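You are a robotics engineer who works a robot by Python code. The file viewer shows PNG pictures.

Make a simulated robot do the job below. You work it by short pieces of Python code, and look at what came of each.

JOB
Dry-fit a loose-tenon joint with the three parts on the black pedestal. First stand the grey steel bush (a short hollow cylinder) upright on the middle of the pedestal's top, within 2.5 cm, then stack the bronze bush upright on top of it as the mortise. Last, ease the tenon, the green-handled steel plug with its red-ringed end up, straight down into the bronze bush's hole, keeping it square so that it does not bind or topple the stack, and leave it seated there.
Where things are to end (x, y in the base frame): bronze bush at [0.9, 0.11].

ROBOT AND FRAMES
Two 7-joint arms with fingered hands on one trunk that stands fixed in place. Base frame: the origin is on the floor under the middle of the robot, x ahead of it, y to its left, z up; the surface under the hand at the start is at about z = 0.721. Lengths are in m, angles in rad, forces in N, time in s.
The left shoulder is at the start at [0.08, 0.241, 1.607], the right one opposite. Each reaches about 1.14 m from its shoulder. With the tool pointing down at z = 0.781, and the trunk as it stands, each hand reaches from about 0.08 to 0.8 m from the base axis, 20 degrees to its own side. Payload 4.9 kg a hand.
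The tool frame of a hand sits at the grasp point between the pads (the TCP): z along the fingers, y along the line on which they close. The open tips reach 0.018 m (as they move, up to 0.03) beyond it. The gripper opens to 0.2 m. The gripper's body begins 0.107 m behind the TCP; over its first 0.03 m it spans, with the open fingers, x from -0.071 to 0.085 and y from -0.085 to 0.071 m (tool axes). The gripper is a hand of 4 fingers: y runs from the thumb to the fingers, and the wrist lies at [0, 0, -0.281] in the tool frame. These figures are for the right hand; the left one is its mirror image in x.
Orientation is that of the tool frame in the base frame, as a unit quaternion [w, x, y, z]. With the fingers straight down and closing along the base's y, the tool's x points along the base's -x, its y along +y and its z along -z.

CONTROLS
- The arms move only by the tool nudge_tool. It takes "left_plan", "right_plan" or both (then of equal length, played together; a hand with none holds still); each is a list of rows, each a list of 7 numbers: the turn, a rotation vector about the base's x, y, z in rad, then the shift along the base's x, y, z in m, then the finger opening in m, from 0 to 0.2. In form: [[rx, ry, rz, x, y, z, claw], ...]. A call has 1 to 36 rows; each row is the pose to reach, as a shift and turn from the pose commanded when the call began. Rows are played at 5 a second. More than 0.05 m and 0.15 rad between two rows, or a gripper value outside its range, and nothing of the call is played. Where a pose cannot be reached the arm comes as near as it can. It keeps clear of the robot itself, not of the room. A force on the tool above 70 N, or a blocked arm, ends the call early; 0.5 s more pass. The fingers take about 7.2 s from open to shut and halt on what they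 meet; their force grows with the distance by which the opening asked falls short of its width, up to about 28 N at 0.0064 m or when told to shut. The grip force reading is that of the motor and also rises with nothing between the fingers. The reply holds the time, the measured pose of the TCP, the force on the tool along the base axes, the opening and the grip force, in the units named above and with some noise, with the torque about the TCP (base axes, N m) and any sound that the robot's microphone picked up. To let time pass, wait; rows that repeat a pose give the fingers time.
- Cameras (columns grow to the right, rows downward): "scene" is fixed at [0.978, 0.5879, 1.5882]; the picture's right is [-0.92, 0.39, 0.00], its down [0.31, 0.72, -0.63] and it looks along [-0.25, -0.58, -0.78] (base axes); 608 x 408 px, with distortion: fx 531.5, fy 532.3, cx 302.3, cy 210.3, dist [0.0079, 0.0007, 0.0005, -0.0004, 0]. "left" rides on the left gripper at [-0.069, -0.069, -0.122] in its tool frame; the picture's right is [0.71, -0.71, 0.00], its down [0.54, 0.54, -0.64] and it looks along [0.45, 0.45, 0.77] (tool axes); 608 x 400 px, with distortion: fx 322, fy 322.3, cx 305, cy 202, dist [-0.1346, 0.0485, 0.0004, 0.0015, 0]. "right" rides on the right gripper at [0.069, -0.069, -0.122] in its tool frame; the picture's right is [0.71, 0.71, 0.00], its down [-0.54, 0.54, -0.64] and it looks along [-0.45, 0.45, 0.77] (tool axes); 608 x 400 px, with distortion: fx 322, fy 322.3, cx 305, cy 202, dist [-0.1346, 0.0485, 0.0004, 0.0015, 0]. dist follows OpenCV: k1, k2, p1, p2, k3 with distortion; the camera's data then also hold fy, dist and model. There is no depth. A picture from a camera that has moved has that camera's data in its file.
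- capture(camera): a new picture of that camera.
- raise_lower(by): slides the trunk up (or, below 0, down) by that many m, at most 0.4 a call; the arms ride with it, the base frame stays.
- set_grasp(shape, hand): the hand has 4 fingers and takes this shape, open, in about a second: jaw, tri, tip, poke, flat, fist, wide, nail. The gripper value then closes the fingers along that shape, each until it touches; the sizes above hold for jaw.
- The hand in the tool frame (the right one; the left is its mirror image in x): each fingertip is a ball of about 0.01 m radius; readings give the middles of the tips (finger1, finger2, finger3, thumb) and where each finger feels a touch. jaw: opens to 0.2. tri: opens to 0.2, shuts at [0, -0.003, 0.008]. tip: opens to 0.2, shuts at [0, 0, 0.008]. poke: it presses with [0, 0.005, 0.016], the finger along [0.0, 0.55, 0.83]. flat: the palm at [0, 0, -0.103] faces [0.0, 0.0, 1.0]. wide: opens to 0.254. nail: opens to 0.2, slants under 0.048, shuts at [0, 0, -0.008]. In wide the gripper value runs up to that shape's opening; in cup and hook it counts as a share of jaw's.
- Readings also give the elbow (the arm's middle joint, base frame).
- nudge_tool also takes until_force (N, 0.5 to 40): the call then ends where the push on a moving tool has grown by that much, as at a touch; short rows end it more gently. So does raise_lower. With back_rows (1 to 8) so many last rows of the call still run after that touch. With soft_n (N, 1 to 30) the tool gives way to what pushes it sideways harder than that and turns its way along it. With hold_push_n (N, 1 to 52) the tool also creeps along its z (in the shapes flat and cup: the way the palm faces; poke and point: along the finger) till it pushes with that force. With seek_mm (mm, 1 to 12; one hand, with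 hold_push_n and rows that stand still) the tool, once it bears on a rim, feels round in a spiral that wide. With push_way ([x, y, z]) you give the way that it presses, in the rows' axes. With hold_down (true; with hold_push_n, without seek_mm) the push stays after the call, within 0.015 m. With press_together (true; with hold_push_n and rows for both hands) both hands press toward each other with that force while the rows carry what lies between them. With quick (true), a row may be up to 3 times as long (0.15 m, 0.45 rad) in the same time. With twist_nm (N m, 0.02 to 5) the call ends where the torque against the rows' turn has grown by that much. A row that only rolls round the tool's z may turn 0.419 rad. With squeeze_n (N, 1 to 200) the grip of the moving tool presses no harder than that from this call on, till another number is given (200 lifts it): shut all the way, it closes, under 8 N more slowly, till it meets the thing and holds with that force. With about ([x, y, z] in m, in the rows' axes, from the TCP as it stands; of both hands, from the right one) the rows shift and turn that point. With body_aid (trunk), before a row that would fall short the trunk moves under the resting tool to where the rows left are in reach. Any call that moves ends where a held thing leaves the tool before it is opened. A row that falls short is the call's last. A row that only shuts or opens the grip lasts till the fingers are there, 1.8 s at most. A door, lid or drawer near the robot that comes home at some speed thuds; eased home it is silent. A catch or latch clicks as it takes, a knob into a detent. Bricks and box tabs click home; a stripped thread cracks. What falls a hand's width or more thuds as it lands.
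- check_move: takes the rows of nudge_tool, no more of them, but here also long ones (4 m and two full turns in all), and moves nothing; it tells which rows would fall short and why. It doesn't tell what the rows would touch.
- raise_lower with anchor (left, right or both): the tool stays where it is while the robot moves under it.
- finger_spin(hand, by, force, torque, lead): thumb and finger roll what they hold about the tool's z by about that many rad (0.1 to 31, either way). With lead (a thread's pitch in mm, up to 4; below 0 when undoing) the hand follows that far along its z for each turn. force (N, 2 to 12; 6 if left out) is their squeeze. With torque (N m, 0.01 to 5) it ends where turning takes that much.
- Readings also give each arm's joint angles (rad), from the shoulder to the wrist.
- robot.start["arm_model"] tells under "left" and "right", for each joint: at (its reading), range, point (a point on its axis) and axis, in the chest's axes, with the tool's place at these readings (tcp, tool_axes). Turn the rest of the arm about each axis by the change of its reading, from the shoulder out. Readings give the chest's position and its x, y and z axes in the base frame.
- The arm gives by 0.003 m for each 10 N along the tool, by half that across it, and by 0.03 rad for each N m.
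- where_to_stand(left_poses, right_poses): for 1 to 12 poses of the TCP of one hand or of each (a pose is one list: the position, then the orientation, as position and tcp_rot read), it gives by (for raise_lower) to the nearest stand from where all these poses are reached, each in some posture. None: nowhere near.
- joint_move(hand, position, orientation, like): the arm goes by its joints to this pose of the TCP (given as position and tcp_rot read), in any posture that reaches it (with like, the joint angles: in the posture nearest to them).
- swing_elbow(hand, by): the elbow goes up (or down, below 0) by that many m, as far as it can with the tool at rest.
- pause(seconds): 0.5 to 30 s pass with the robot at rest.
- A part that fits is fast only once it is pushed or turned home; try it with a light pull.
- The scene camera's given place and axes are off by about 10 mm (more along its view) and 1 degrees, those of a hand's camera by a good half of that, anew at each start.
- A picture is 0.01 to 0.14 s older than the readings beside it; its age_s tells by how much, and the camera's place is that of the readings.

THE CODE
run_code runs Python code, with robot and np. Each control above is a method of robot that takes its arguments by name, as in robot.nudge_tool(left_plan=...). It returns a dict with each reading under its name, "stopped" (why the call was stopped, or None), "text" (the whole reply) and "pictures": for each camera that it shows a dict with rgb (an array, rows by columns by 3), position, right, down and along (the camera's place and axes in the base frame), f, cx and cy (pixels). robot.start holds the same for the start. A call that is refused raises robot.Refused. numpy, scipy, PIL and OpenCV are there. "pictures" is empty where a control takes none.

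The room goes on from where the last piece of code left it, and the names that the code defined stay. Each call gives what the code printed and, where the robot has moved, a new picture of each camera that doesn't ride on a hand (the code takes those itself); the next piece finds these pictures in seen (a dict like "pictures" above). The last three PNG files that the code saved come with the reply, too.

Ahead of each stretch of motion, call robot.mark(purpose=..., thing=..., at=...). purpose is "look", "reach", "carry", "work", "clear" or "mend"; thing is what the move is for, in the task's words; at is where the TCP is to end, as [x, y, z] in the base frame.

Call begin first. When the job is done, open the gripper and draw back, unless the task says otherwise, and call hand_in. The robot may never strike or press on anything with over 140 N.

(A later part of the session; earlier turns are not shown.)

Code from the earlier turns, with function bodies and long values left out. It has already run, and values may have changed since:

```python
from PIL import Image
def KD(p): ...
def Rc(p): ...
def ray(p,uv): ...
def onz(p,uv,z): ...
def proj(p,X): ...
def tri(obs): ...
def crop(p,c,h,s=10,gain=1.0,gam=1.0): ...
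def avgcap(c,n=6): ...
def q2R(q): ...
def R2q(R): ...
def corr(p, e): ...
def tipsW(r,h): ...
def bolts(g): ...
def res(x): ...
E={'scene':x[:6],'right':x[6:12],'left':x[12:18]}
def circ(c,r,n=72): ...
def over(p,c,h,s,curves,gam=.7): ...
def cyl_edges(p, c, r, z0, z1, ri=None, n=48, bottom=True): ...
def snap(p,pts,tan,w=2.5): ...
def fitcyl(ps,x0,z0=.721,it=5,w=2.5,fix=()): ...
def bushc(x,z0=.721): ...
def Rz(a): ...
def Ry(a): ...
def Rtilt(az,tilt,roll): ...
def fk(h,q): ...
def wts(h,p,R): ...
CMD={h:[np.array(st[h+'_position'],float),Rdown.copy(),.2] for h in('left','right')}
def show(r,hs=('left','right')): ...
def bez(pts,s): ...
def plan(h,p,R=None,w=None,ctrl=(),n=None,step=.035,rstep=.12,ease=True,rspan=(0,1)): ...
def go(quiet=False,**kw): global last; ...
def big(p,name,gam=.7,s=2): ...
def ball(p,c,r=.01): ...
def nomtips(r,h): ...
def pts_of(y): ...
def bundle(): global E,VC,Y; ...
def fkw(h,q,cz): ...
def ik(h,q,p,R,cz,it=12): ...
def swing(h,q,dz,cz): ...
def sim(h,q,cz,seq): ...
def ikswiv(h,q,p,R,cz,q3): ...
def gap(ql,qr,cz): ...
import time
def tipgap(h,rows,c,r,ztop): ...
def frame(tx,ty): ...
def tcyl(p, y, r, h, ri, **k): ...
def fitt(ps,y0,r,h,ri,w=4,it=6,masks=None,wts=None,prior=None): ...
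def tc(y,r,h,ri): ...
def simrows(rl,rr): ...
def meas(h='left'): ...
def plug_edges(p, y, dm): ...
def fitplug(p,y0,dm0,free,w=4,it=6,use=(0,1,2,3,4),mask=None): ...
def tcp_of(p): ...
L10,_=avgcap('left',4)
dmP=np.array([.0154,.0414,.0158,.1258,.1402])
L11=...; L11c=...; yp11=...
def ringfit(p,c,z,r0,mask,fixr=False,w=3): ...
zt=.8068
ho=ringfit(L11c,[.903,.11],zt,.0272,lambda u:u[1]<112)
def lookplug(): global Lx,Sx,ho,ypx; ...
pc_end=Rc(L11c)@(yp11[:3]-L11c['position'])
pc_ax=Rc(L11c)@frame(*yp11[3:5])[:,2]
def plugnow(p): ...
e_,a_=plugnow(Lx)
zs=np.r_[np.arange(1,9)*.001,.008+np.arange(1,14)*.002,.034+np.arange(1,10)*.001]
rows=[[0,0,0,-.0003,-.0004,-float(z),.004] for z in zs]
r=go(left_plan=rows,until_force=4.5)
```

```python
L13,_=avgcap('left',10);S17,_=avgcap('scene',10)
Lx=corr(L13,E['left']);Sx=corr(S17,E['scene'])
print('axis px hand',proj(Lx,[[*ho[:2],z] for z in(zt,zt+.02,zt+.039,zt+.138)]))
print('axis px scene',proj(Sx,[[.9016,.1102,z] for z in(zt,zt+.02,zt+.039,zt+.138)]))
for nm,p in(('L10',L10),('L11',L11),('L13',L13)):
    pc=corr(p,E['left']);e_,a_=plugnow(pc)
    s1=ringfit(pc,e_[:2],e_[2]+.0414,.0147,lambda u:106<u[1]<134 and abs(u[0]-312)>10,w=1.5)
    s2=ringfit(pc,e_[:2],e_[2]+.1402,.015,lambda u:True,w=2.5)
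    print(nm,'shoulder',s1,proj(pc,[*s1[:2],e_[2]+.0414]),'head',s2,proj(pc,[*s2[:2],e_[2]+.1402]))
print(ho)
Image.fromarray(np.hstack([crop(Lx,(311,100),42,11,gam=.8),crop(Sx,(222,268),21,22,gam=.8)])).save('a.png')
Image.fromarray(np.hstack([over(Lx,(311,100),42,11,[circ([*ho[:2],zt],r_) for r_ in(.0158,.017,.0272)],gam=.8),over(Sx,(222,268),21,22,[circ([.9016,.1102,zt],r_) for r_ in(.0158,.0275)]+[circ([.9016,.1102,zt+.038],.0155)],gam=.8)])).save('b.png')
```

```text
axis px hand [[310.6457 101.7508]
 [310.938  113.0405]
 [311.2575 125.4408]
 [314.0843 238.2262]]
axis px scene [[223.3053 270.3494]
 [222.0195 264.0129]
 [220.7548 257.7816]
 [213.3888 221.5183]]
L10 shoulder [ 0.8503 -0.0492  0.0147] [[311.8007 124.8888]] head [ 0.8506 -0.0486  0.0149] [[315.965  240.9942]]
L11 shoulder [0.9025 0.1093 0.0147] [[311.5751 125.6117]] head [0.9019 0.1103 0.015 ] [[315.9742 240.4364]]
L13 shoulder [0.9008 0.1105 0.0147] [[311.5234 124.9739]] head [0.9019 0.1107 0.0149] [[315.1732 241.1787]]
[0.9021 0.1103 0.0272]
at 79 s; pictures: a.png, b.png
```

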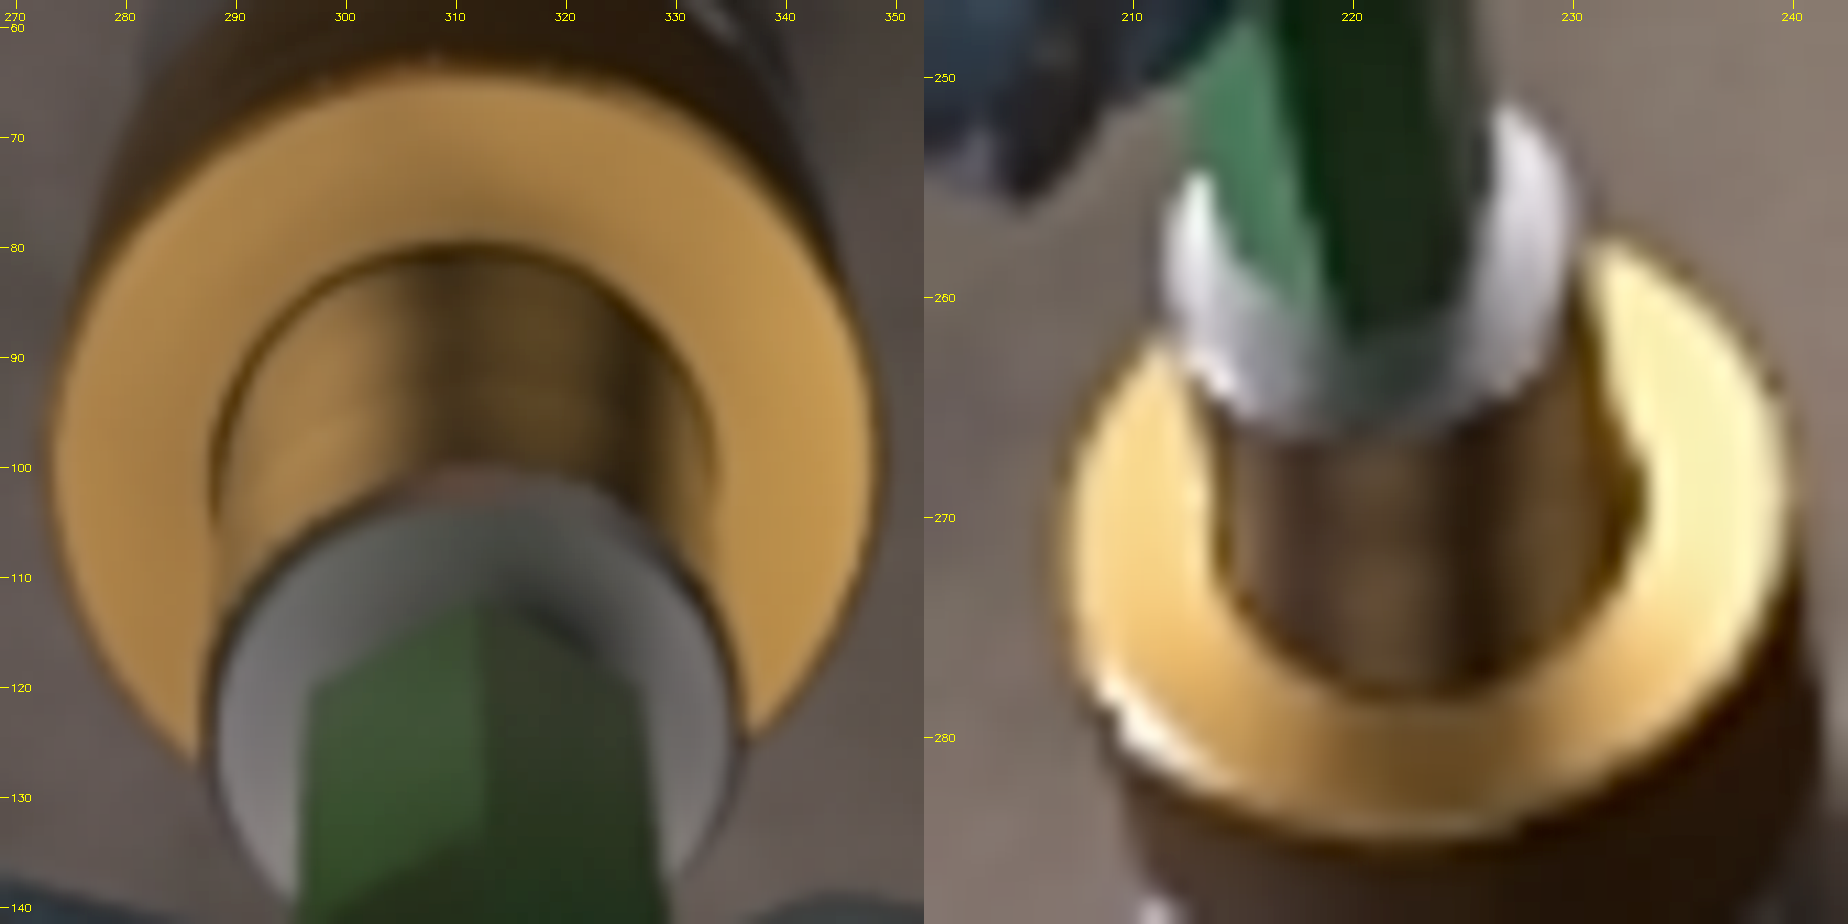

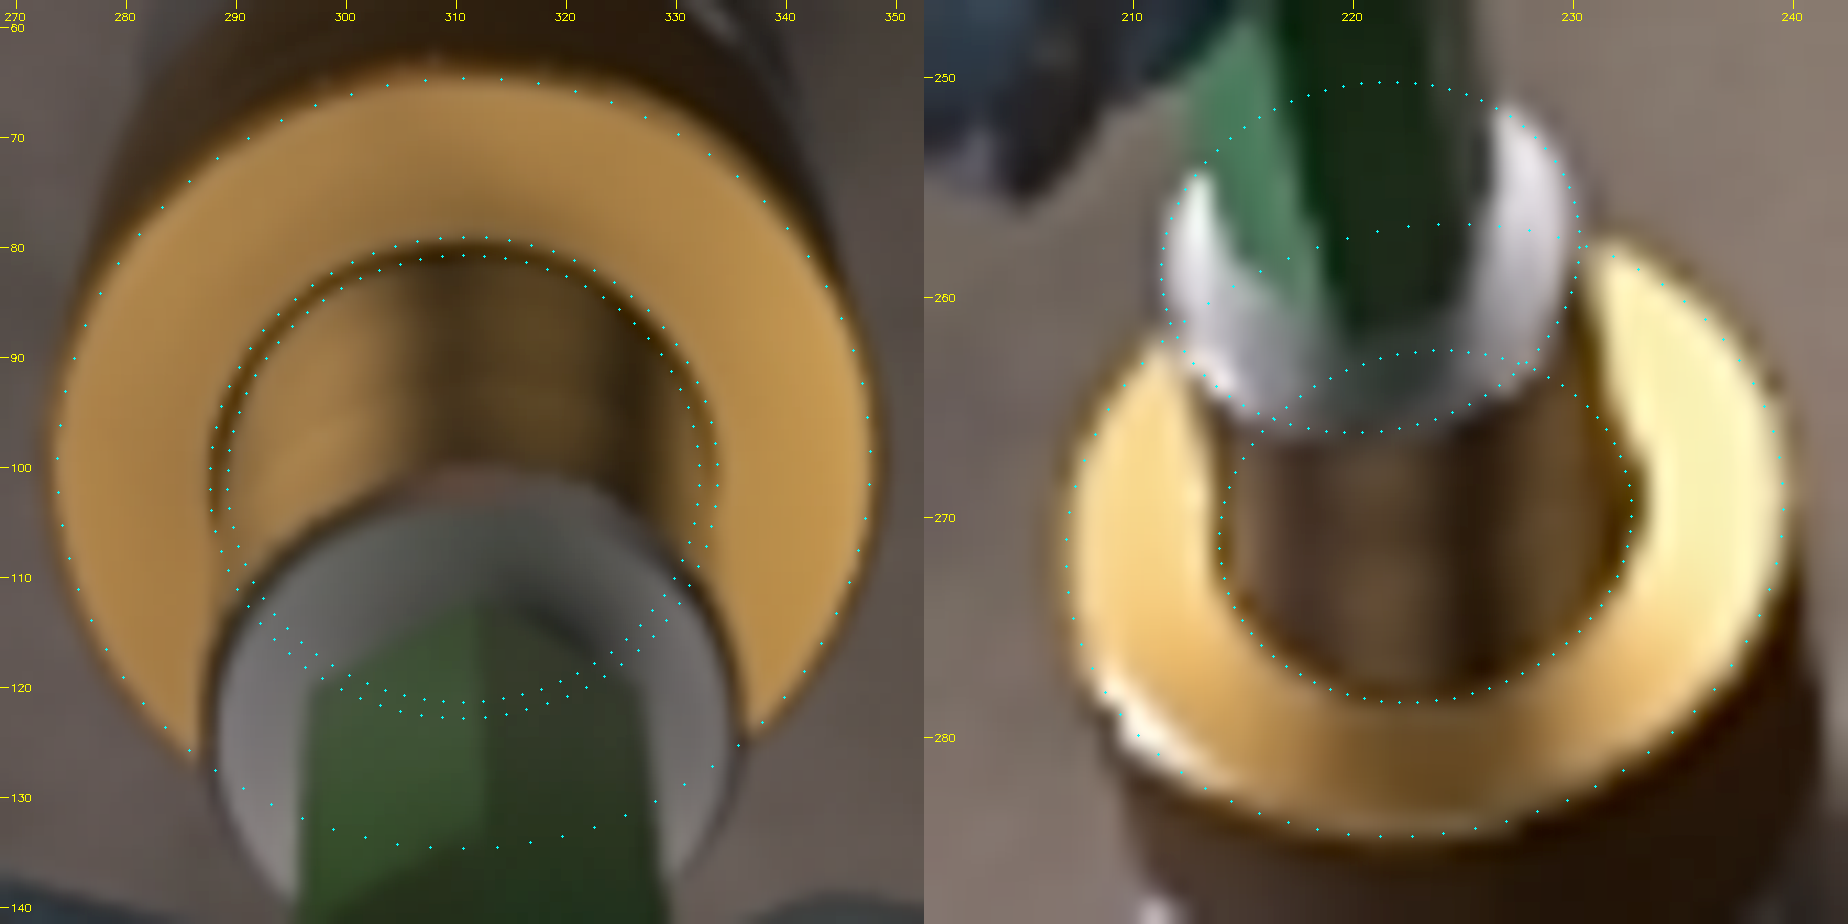

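```python
r=robot.nudge_tool(left_plan=[[0,0,0,0,0,0,.004]]*10,hold_push_n=5,seek_mm=2,push_way=[0,0,-1]);last=r;l14=r
show(r,['left']);CMD['left'][0]=np.array(r['left_position'])
lookplug();print(plugnow(Lx))
```

```text
t 98.0 stopped: stopped in row 10 (left hand): it sank and bears again, or is held from two sides; the commanded pose is now the measured one chest [0.0078, -0.0014, 1.1027]
   left_position: [0.9014, 0.1101, 0.9005]
   left_tcp_rot: [-0.011, 0.923, 0.383, 0.003]
   left_contact_force: [0.5, 0.2, -3.4]
   left_mean force: [0.15, -0.18, -0.81]
   left_moment: [0.0, -0.03, 0.01]
   left_width: 0.0294
   left_grip_force: 18.1
   left_shape: jaw
   left_fingertips: [[-0.017, -0.0007, 0.0048], [-0.0004, 0.017, 0.0034], [0.0175, 0.0005, 0.0049], [0.0005, -0.0187, 0.0049]]
   left_touch: [[-0.0099, 0.0003, 0.0047], [-0.0003, 0.0105, 0.0052], [0.0128, -0.0006, 0.0049], [0.0, -0.0126, 0.0048]]
   left_joint angles: [-0.527, 1.628, 1.435, 0.757, -1.531, -1.698, -1.016]
   left_elbow: [0.4853, 0.0532, 1.1339]
   left joints allow a turn about the tool's z of: [1.92, -3.84]
   the left tool went since the first touch: [-0.0011, -0.0001, -0.0153]
   trunk travel left (down, up): [-0.121, 0.719]
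   stopped in row 10 (left hand): it sank and bears again, or is held from two sides; the commanded pose is now the measured one
hand: plug [ 0.9025  0.111   0.7885  0.0005 -0.0034] 0.10298222588973527 in hand [ 0.0004 -0.0014 -0.1124] hole [0.9022 0.1108 0.027 ] off [0.0002 0.0003]
scene: hole [0.9018 0.111  0.0275] shoulder [0.902  0.1117 0.014 ] head [0.9024 0.1137 0.0126]
(array([0.9024, 0.1128, 0.7885]), array([-0.0069, -0.0154,  0.9999]))
at 98 s; pictures: scene, a.png
```

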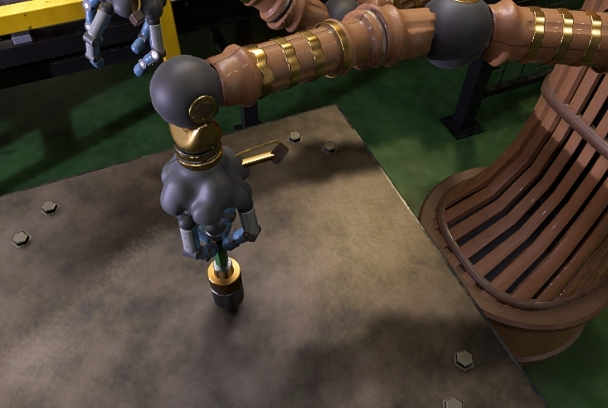

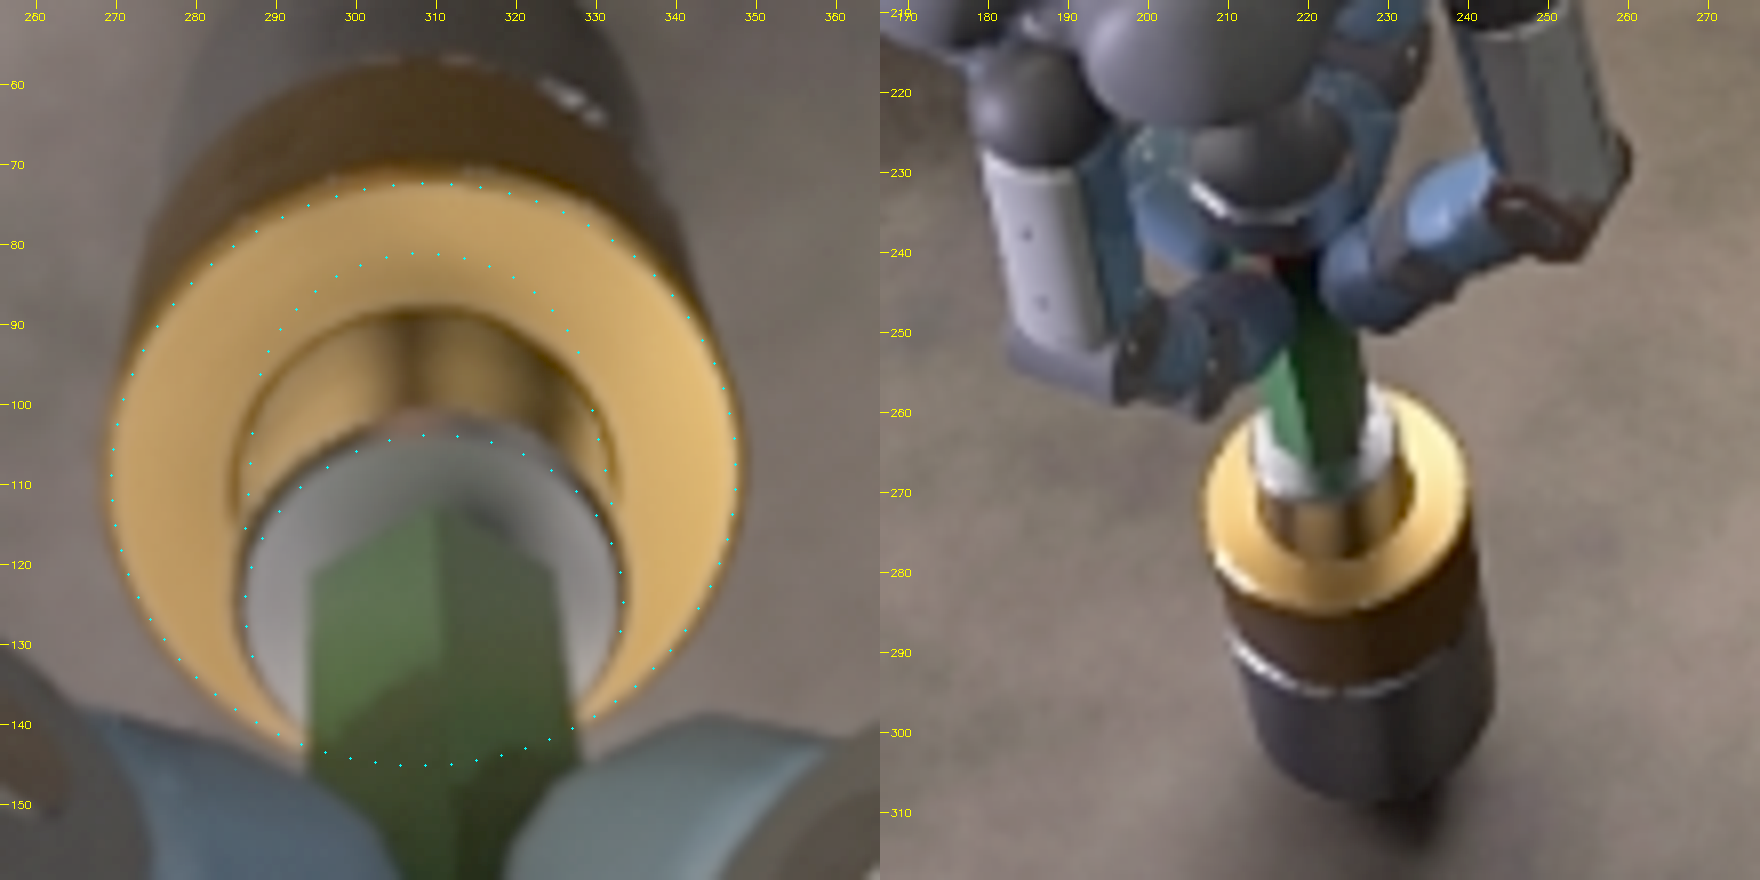

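```python
CMD['left'][1]=q2R(l14['left_tcp_rot'])
zs=np.r_[np.arange(1,9)*.002,.016+np.arange(1,10)*.001]
r=go(left_plan=[[0,0,0,0,0,-float(z),.004] for z in zs],until_force=5);l15=r
lookplug();print(plugnow(Lx))
```

```text
t 99.3 stopped: stopped in row 4 (left hand): the force on the tool changed by as much as was asked; the commanded pose now lies on the row's line, as far along as the tool got chest [0.008, -0.0013, 1.1027]
   left_position: [0.9011, 0.1092, 0.8974]
   left_tcp_rot: [-0.011, 0.923, 0.383, 0.003]
   left_contact_force: [1.4, 0.0, -3.9]
   left_moment: [-0.04, 0.0, 0.0]
   left_width: 0.0295
   left_grip_force: 18.0
   left_shape: jaw
   left_fingertips: [[-0.017, -0.0007, 0.0048], [-0.0004, 0.017, 0.0034], [0.0184, 0.0004, 0.0043], [0.0005, -0.0187, 0.0049]]
   left_touch: [[-0.0098, -0.0001, 0.0052], [0.0002, 0.01, 0.0049], [0.0121, 0.0003, 0.0047], [-0.0004, -0.0119, 0.0048]]
   left_joint angles: [-0.532, 1.623, 1.431, 0.766, -1.525, -1.696, -1.019]
   left_elbow: [0.4836, 0.0507, 1.1314]
   left joints allow a turn about the tool's z of: [1.92, -4.014]
   trunk travel left (down, up): [-0.121, 0.719]
   stopped in row 4 (left hand): the force on the tool changed by as much as was asked; the commanded pose now lies on the row's line, as far along as the tool got
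cmd left [0.9011 0.1092 0.8974] err [0. 0. 0.] roterr [0. 0. 0.]
hand: plug [0.8988 0.1112 0.7864 0.0024 0.016 ] 0.19574908934471075 in hand [-0.0027 -0.0012 -0.1121] hole [0.9019 0.1107 0.027 ] off [-0.003   0.0005]
scene: hole [0.9012 0.1109 0.0274] shoulder [0.9013 0.1131 0.0143] head [0.902  0.1119 0.0143]
(array([0.9018, 0.1125, 0.786 ]), array([-0.0069, -0.0135,  0.9999]))
at 99 s; pictures: scene, a.png
```

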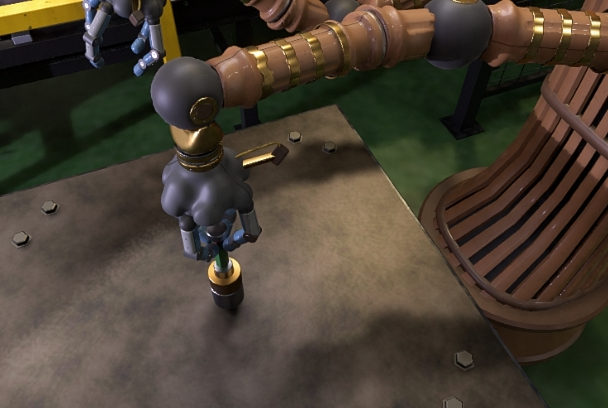

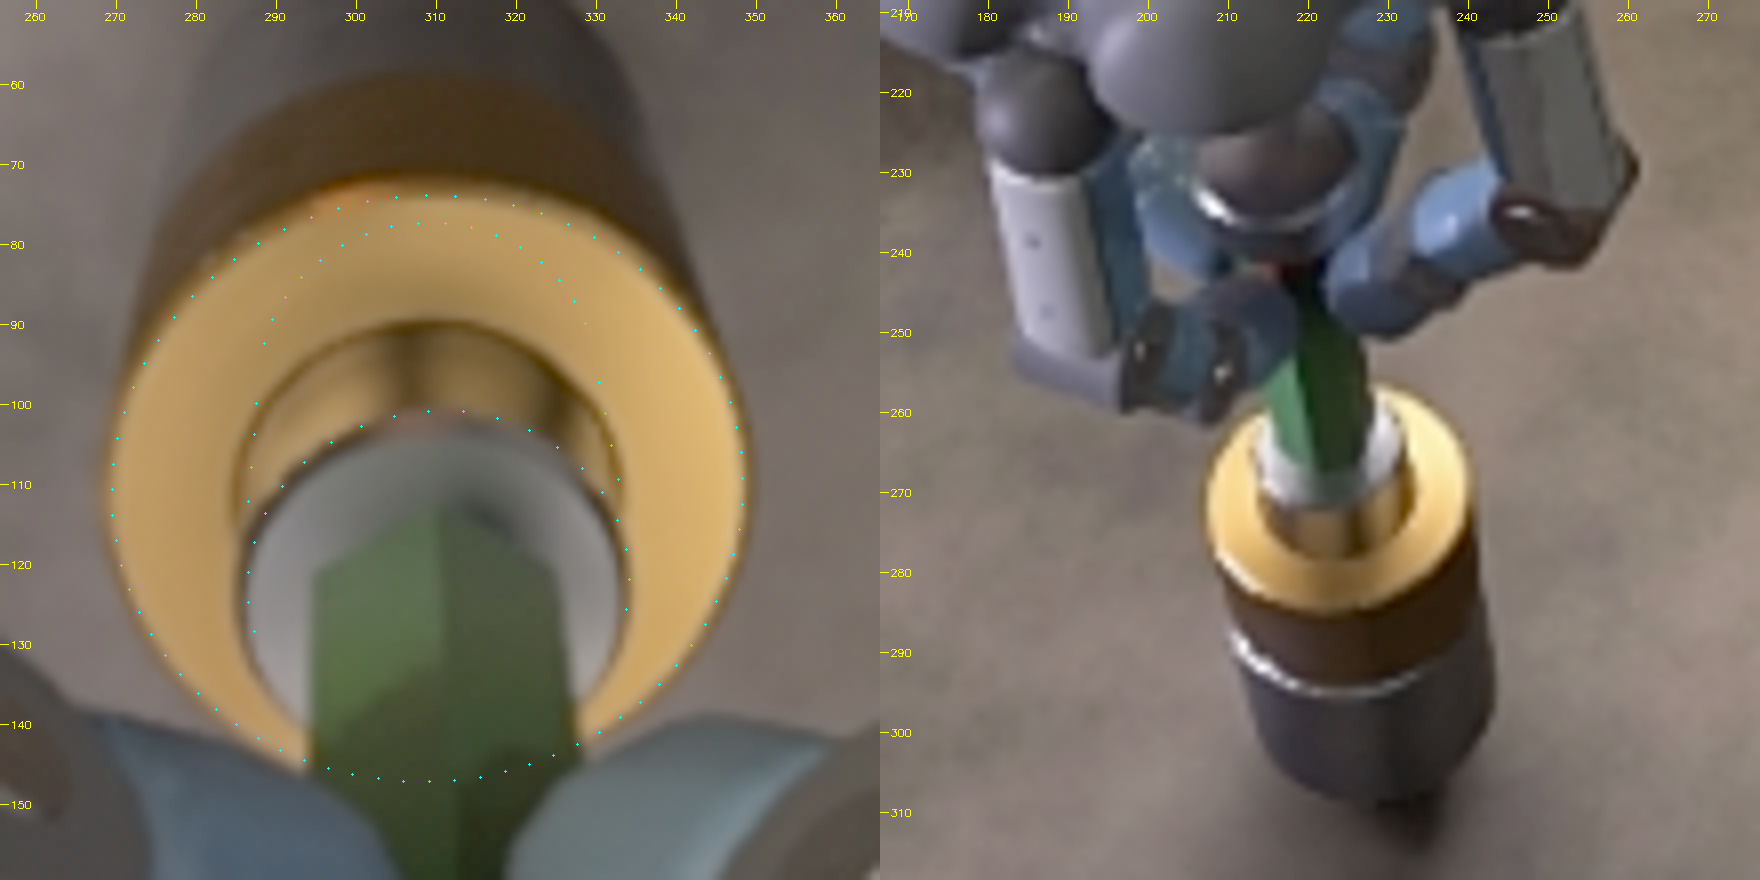

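```python
def headoff():
    e_,a_=plugnow(Lx)
    s2=ringfit(Lx,(e_+a_*.14)[:2],e_[2]+.1402,.015,lambda u:True,w=3)
    s1=ringfit(Lx,ho[:2],e_[2]+.0414,.0147,lambda u:106<u[1]<134 and abs(u[0]-311)>10,w=1.5)
    print('head',s2,'-hole',s2[:2]-ho[:2],'shoulder-hole',s1[:2]-ho[:2],'neutral axis',a_,'depth',zt-e_[2])
headoff();print(l15['text'].split('right_position')[0])
```

```text
head [0.9013 0.1109 0.0149] -hole [-0.0006  0.0002] shoulder-hole [-0.0004  0.0004] neutral axis [-0.0069 -0.0135  0.9999] depth 0.020763310382028388
t: 99.3
left_position: [0.9011, 0.1092, 0.8974]
left_tcp_rot: [-0.011, 0.923, 0.383, 0.003]
left_contact_force: [1.4, 0.0, -3.9]
left_moment: [-0.04, 0.0, 0.0]
left_width: 0.0295
left_grip_force: 18.0
left_shape: jaw
left_fingertips: [[-0.017, -0.0007, 0.0048], [-0.0004, 0.017, 0.0034], [0.0184, 0.0004, 0.0043], [0.0005, -0.0187, 0.0049]]
left_touch: [[-0.0098, -0.0001, 0.0052], [0.0002, 0.01, 0.0049], [0.0121, 0.0003, 0.0047], [-0.0004, -0.0119, 0.0048]]
left_joint angles: [-0.532, 1.623, 1.431, 0.766, -1.525, -1.696, -1.019]
left_elbow: [0.4836, 0.0507, 1.1314]
at 99 s; pictures: none, as the robot has not moved
```

```python
rows=[]
for i in range(1,25):
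    u=min(1,i/4);z=max(0,i-3)*.001
    rows.append([-.0135*u,.005*u,0,.0005*u,0,-z,.004])
r=go(left_plan=rows,until_force=9);l16=r
lookplug();headoff()
```

```text
t 104.6 stopped: None chest [0.006, -0.0024, 1.1023]
   left_position: [0.9013, 0.1095, 0.88]
   left_tcp_rot: [-0.005, 0.923, 0.385, -0.003]
   left_contact_force: [0.5, 0.6, 3.6]
   left_moment: [0.01, 0.02, 0.03]
   left_width: 0.0302
   left_grip_force: 17.9
   left_shape: jaw
   left_fingertips: [[-0.017, -0.0007, 0.0048], [-0.0004, 0.017, 0.0034], [0.018, 0.0, 0.0039], [0.0005, -0.0187, 0.0049]]
   left_touch: [[-0.0101, -0.0009, 0.0049], [-0.0001, 0.0099, 0.0043], [0.0119, 0.0001, 0.0045], [-0.0002, -0.0123, 0.005]]
   left_joint angles: [-0.52, 1.602, 1.438, 0.754, -1.503, -1.688, -1.018]
   left_elbow: [0.488, 0.0545, 1.1262]
   left joints allow a turn about the tool's z of: [1.92, -4.014]
   trunk travel left (down, up): [-0.121, 0.719]
cmd left [0.9016 0.1092 0.8764] err [-0.0003  0.0003  0.0036] roterr [-0.0022  0.0015  0.0038]
hand: plug [ 0.9019  0.1111  0.7698 -0.0017 -0.0015] 0.09652025305673803 in hand [-0.0001 -0.0017 -0.1119] hole [0.9019 0.1111 0.027 ] off [-0. -0.]
scene: hole [0.9016 0.1119 0.0273] shoulder [0.9011 0.1147 0.0148] head [0.9026 0.1123 0.0142]
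head [0.9023 0.1114 0.015 ] -hole [0.0004 0.0002] shoulder-hole [-0.0002  0.    ] neutral axis [0.0012 0.0003 1.    ] depth 0.03748669662914916
at 105 s; pictures: scene, a.png
```

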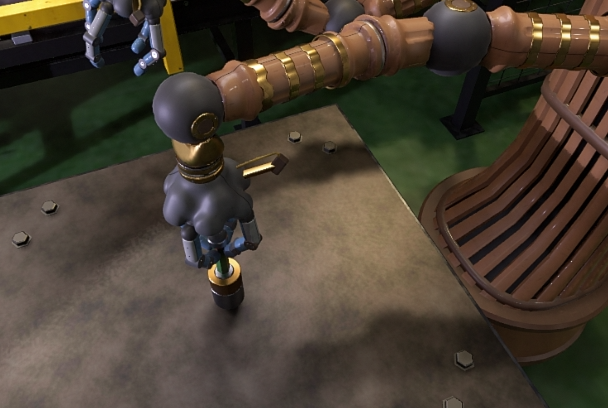

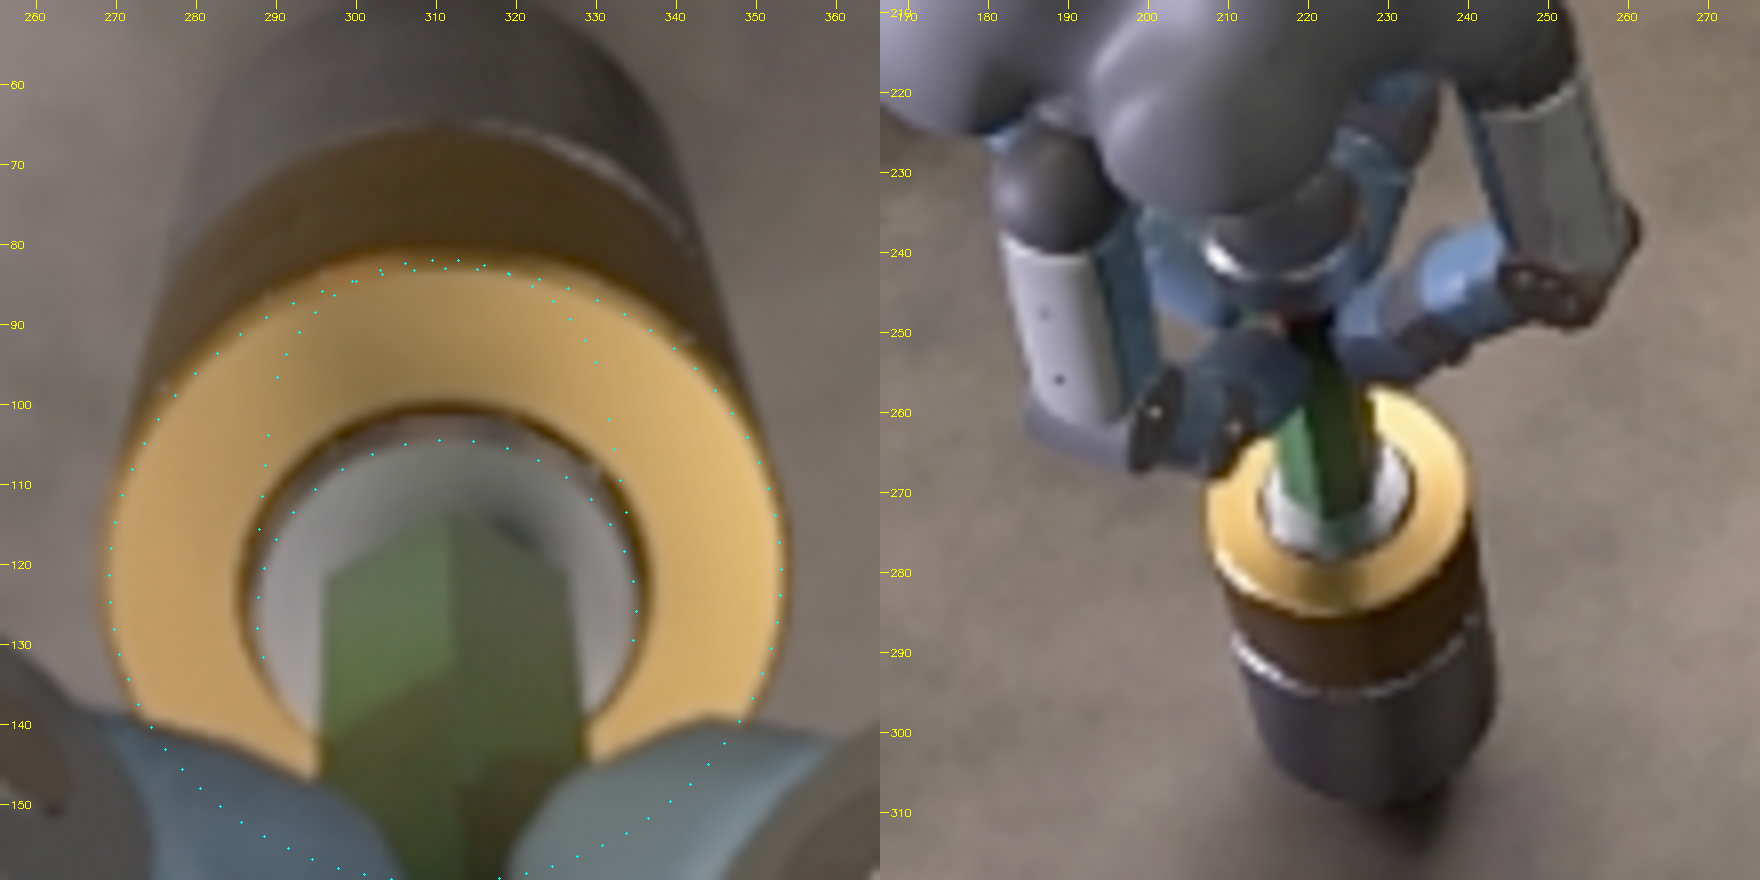

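```python
def rel():
    e_,a_=plugnow(Lx)
    s1=ringfit(Lx,ho[:2],e_[2]+.0414,.0147,lambda u:106<u[1]<134 and abs(u[0]-311)>10,w=1.5)
    return proj(Lx,[*s1[:2],e_[2]+.0414])[0]-proj(Lx,[*ho[:2],zt])[0]
print('before',rel())
r=go(left_plan=[[0,0,0,0,0,-z,.004] for z in(.0007,.0014,.002,.002,.002)],until_force=9);l17=r
lookplug();headoff();print('after',rel())
```

```text
before [0.1077 2.4402]
t 106.1 stopped: None chest [0.0056, -0.0025, 1.1023]
   left_position: [0.9013, 0.1095, 0.8799]
   left_tcp_rot: [-0.005, 0.923, 0.385, -0.003]
   left_contact_force: [-0.3, 1.7, 8.0]
   left_mean force: [0.09, 1.15, 7.9]
   left_moment: [0.02, 0.0, -0.01]
   left_width: 0.0301
   left_grip_force: 18.1
   left_shape: jaw
   left_fingertips: [[-0.017, -0.0007, 0.0048], [-0.0004, 0.017, 0.0034], [0.018, 0.0, 0.0039], [0.0005, -0.0187, 0.0049]]
   left_touch: [[-0.0105, -0.0005, 0.0051], [0.0003, 0.0096, 0.0041], [0.0118, -0.0006, 0.0041], [0.0001, -0.012, 0.006]]
   left_joint angles: [-0.518, 1.602, 1.436, 0.752, -1.501, -1.688, -1.016]
   left_elbow: [0.4876, 0.0571, 1.1219]
   left joints allow a turn about the tool's z of: [1.92, -4.014]
   trunk travel left (down, up): [-0.121, 0.719]
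cmd left [0.9016 0.1092 0.8744] err [-0.0003  0.0003  0.0055] roterr [-0.0022  0.0015  0.0038]
hand: plug [ 0.9019  0.111   0.7698 -0.0026 -0.0011] 0.09668708421153681 in hand [-0.0001 -0.0018 -0.1118] hole [0.902  0.1111 0.027 ] off [-0.0001 -0.0001]
scene: hole [0.9016 0.1118 0.0274] shoulder [0.901  0.1146 0.0148] head [0.9025 0.1111 0.015 ]
head [0.9026 0.1113 0.015 ] -hole [0.0006 0.0003] shoulder-hole [-0.0001  0.    ] neutral axis [0.0005 0.0001 1.    ] depth 0.037724829017401706
after [0.0968 2.3749]
at 106 s; pictures: scene, a.png
```

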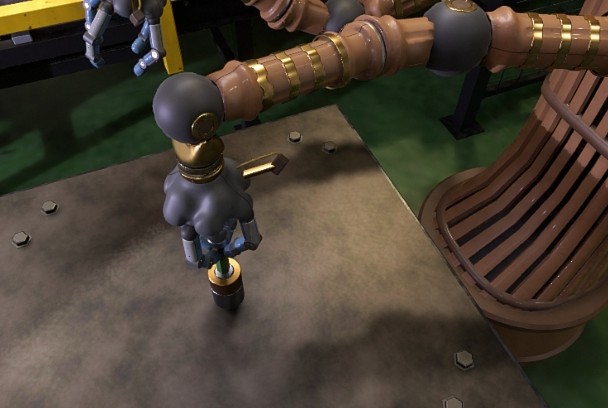

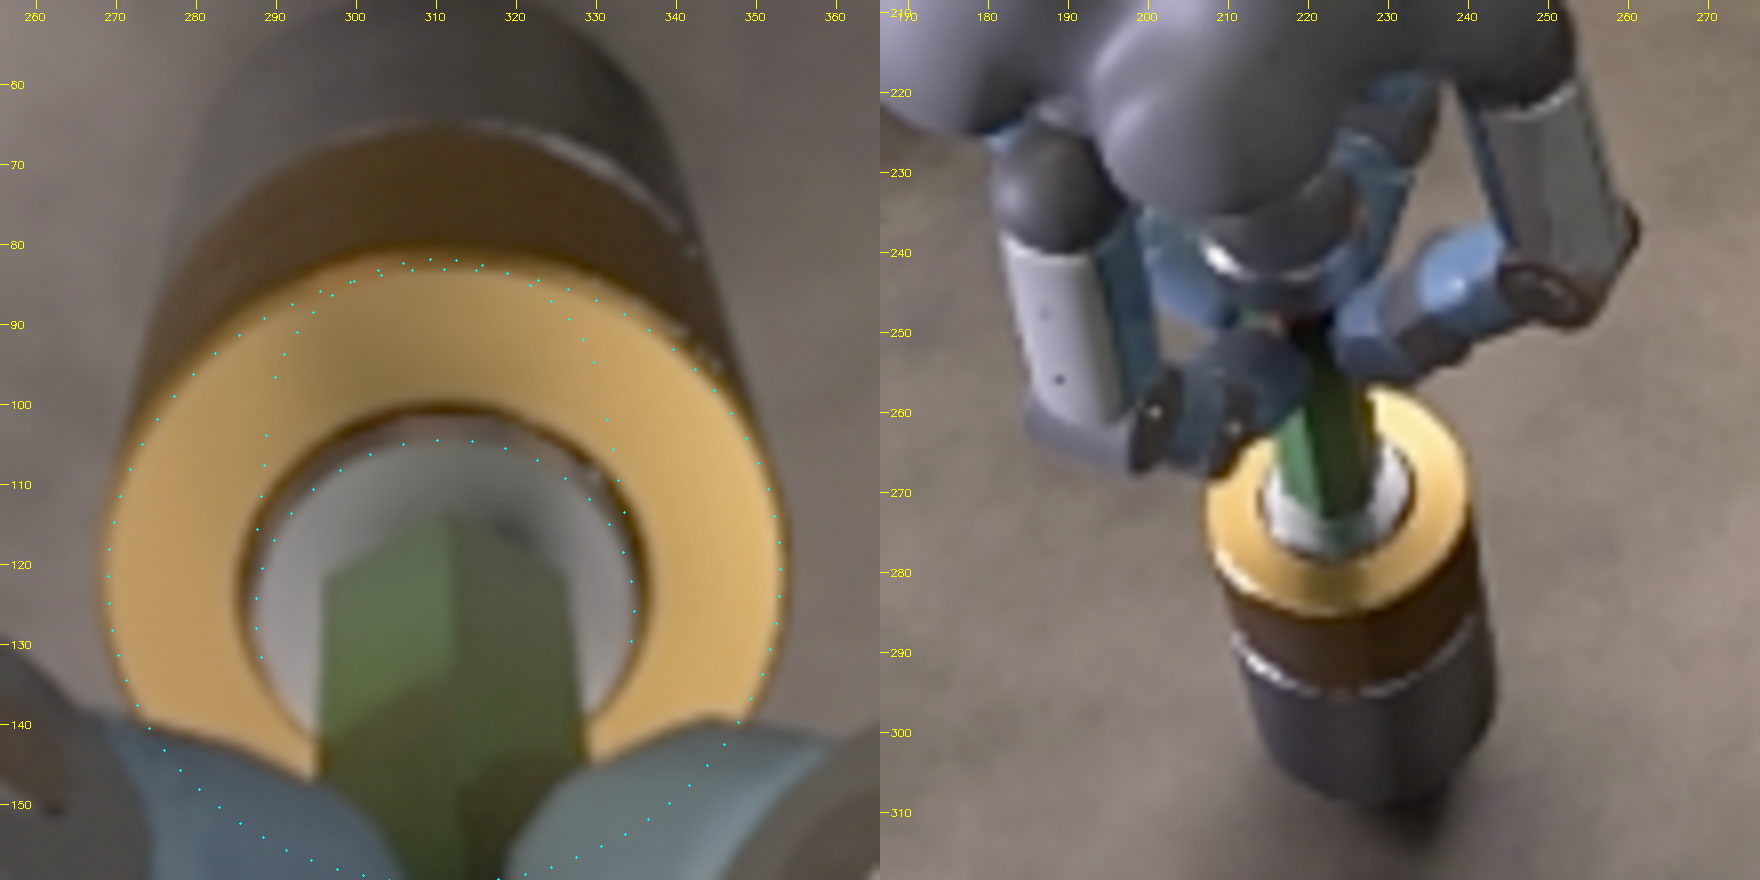

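```python
end=np.array([.79,.33,1.0])
robot.mark(purpose='clear',thing='green-handled steel plug (tenon)',at=list(map(float,end)))
r=go(left_plan=[[0,0,0,0,.0002,.0018,.004],[0,0,0,0,.0003,.0035,.004]]+[[0,0,0,0,.0003,.0035,.08]]*9,quiet=True)
print(r['stopped'],r['left_width'],r['left_contact_force'],r.get('left_touch'),r['left_fingertips'])
if r['stopped'] is None and r['left_width']>.06:
    p0=CMD['left'][0]
    rows=plan('left',end,None,.08,ctrl=[p0+[0,0,.12],p0+[-.005,.01,.13]],n=15)
    m=tipgap('left',rows,np.array([.9016,.111]),.016,.911)
    c=robot.check_move(left_plan=rows)['text'];print(c,m)
    if 'would fall short' not in c and m>.012:
        r=go(left_plan=rows)
time.sleep(1)
SF,_=avgcap('scene',6);SFc=corr(SF,E['scene'])
RF,_=avgcap('right',2);LF,_=avgcap('left',2)
so=ringfit(SFc,[.9017,.111],zt,.0272,lambda u:u[1]>261 or u[0]>232)
sh=ringfit(SFc,[.9017,.111],.9092,.0152,lambda u:u[1]<238,w=2)
gb=ringfit(SFc,[.9014,.1106],.722,.0275,lambda u:u[1]>297,fixr=True,w=1.5)
print('bronze top',so,'plug head',sh,'grey foot',gb,'pedestal middle',Y[:2])
Image.fromarray(np.hstack([crop(SFc,(222,268),50,9,gam=.75),over(SFc,(222,268),50,9,[circ([*so[:2],z],r_,40) for z,r_ in((.721,.0278),(.77,.0278),(zt,.0275),(.909,.0155))])])).save('a.png')
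big(LF,'b.png')
```

```text
cmd left [0.9016 0.1095 0.8779] err [0.0009 0.0018 0.0002] roterr [ 0.0007  0.0049 -0.0007]
None 0.0787 [-0.4, 0.8, 1.2] None [[-0.0497, 0.0, 0.0077], [0.0003, 0.0487, 0.0075], [0.0492, -0.0006, 0.0081], [0.0, -0.0487, 0.0091]]
every row is in reach
left fingertips at the last pose, as now bent (base frame): [[0.755, 0.296, 0.993], [0.824, 0.296, 0.992], [0.825, 0.366, 0.993], [0.755, 0.365, 0.993]] 0.022956550418168277
t 113.5 stopped: None chest [0.0061, -0.0019, 1.1021]
   left_position: [0.7893, 0.3308, 1.0021]
   left_tcp_rot: [-0.005, 0.923, 0.384, -0.003]
   left_contact_force: [0.2, 0.2, -0.1]
   left_moment: [-0.02, 0.04, 0.02]
   left_width: 0.0793
   left_grip_force: 0.0
   left_shape: jaw
   left_fingertips: [[-0.0497, 0.0, 0.0077], [0.0003, 0.0487, 0.0075], [0.0492, -0.0006, 0.0081], [0.0, -0.0487, 0.0091]]
   left_joint angles: [-0.51, 1.756, 1.393, 1.304, -1.714, -1.787, -1.611]
   left_elbow: [0.482, 0.061, 1.1939]
   left joints allow a turn about the tool's z of: [1.396, -4.538]
   trunk travel left (down, up): [-0.121, 0.719]
cmd left [0.79 0.33 1.  ] err [-0.0007  0.0008  0.0021] roterr [-0.0022  0.0015  0.0019]
bronze top [0.9013 0.1109 0.0274] plug head [0.9008 0.1099 0.0151] grey foot [0.9013 0.1111 0.0275] pedestal middle [0.9049 0.1111]
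at 114 s; pictures: scene, a.png, b.png
```

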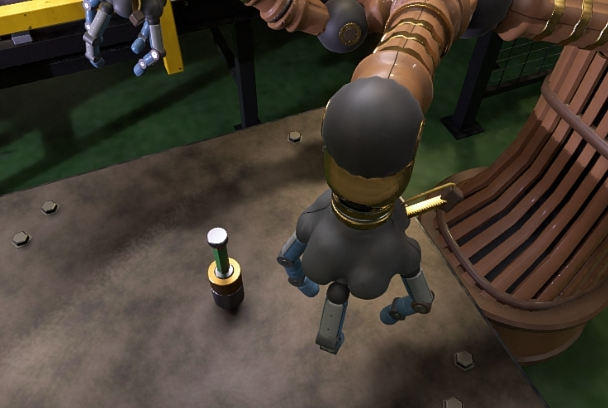

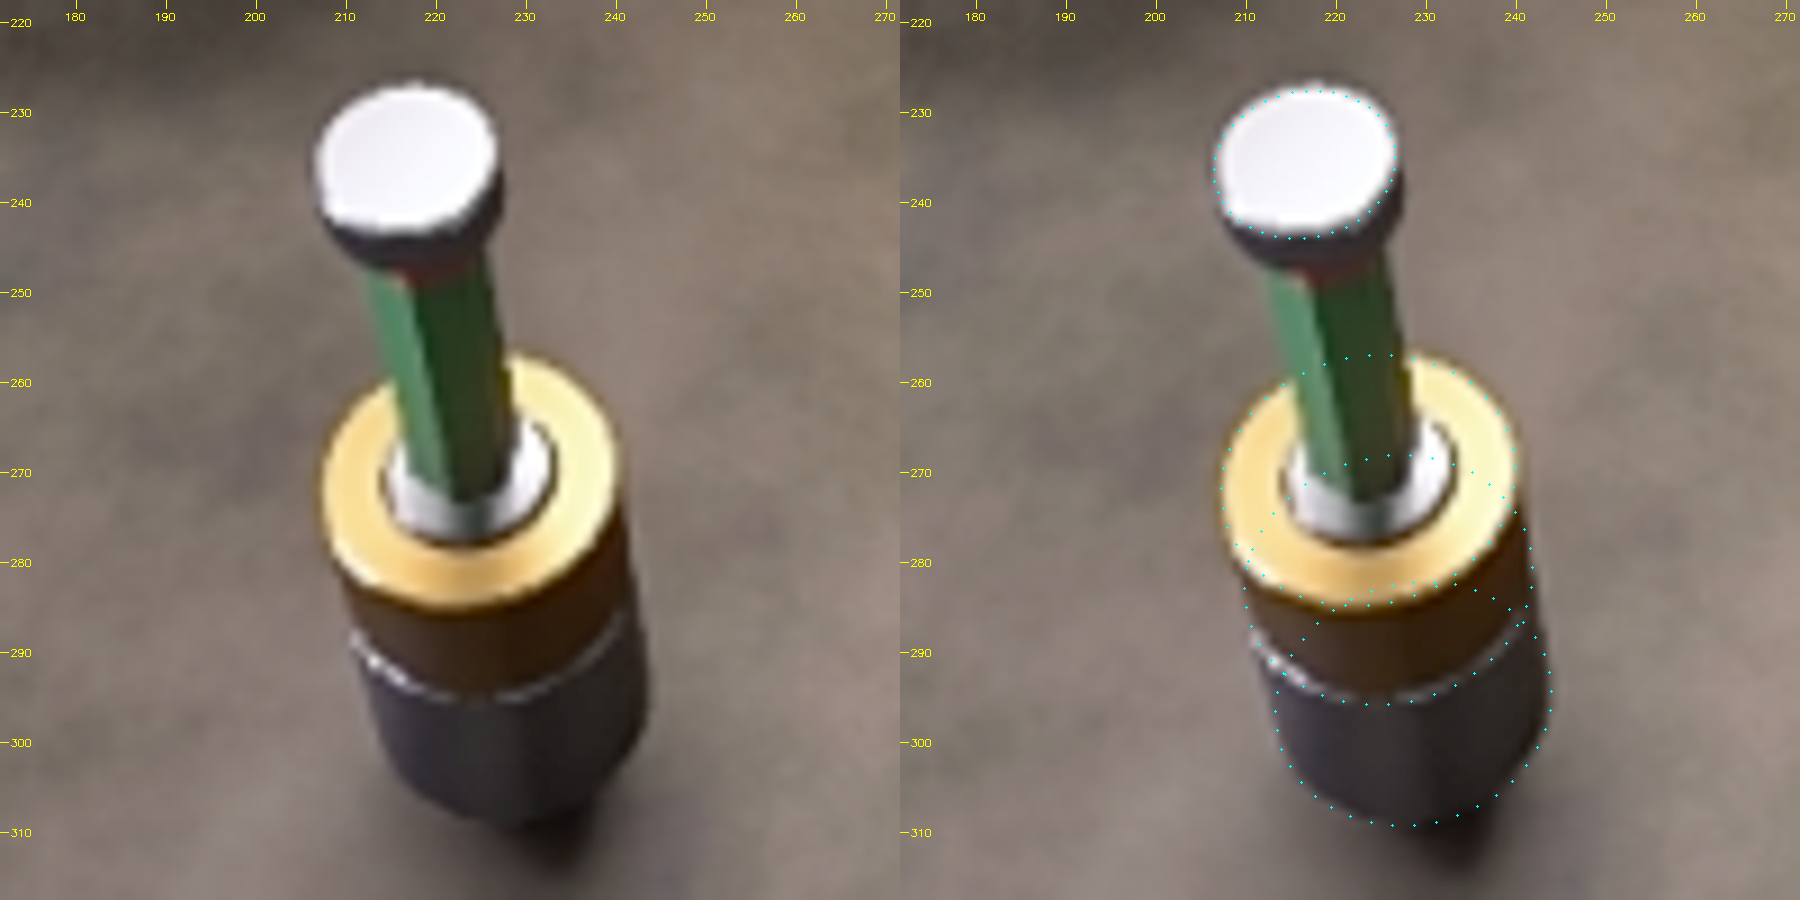

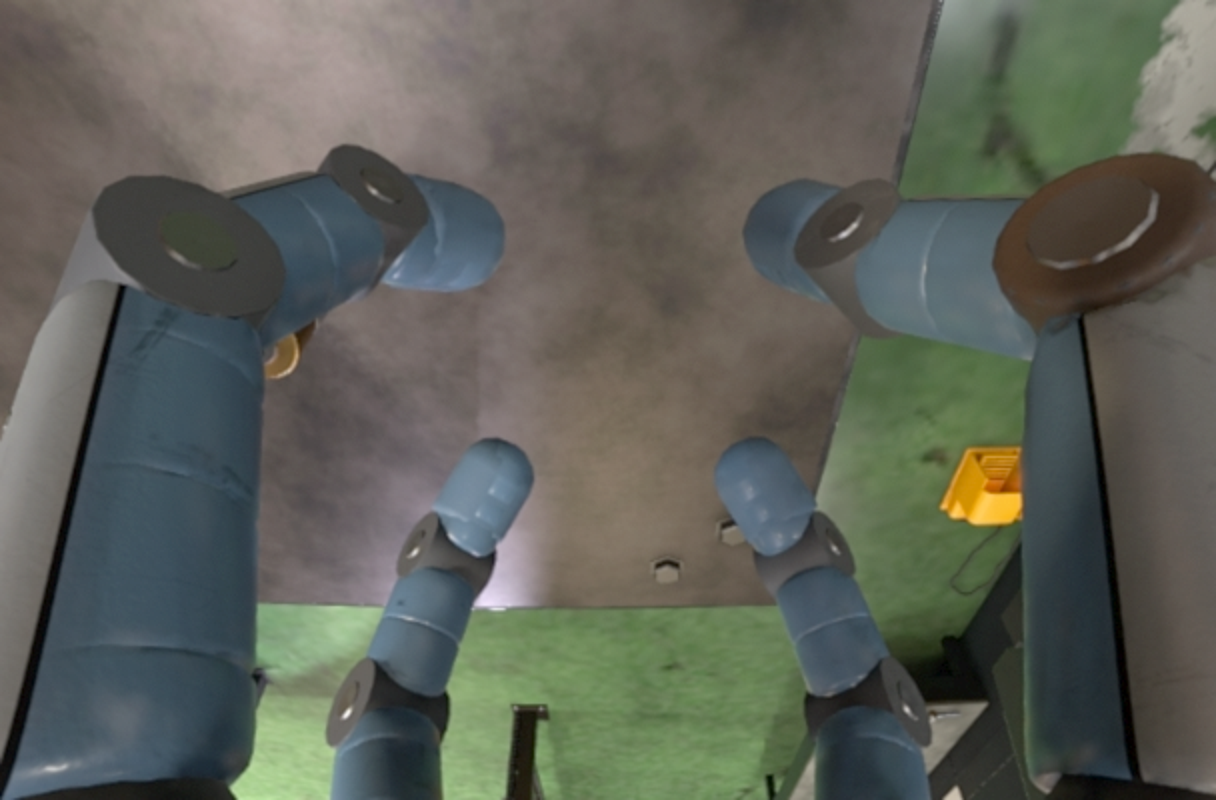

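Request:
hand_in()

```text
Handed in.
```

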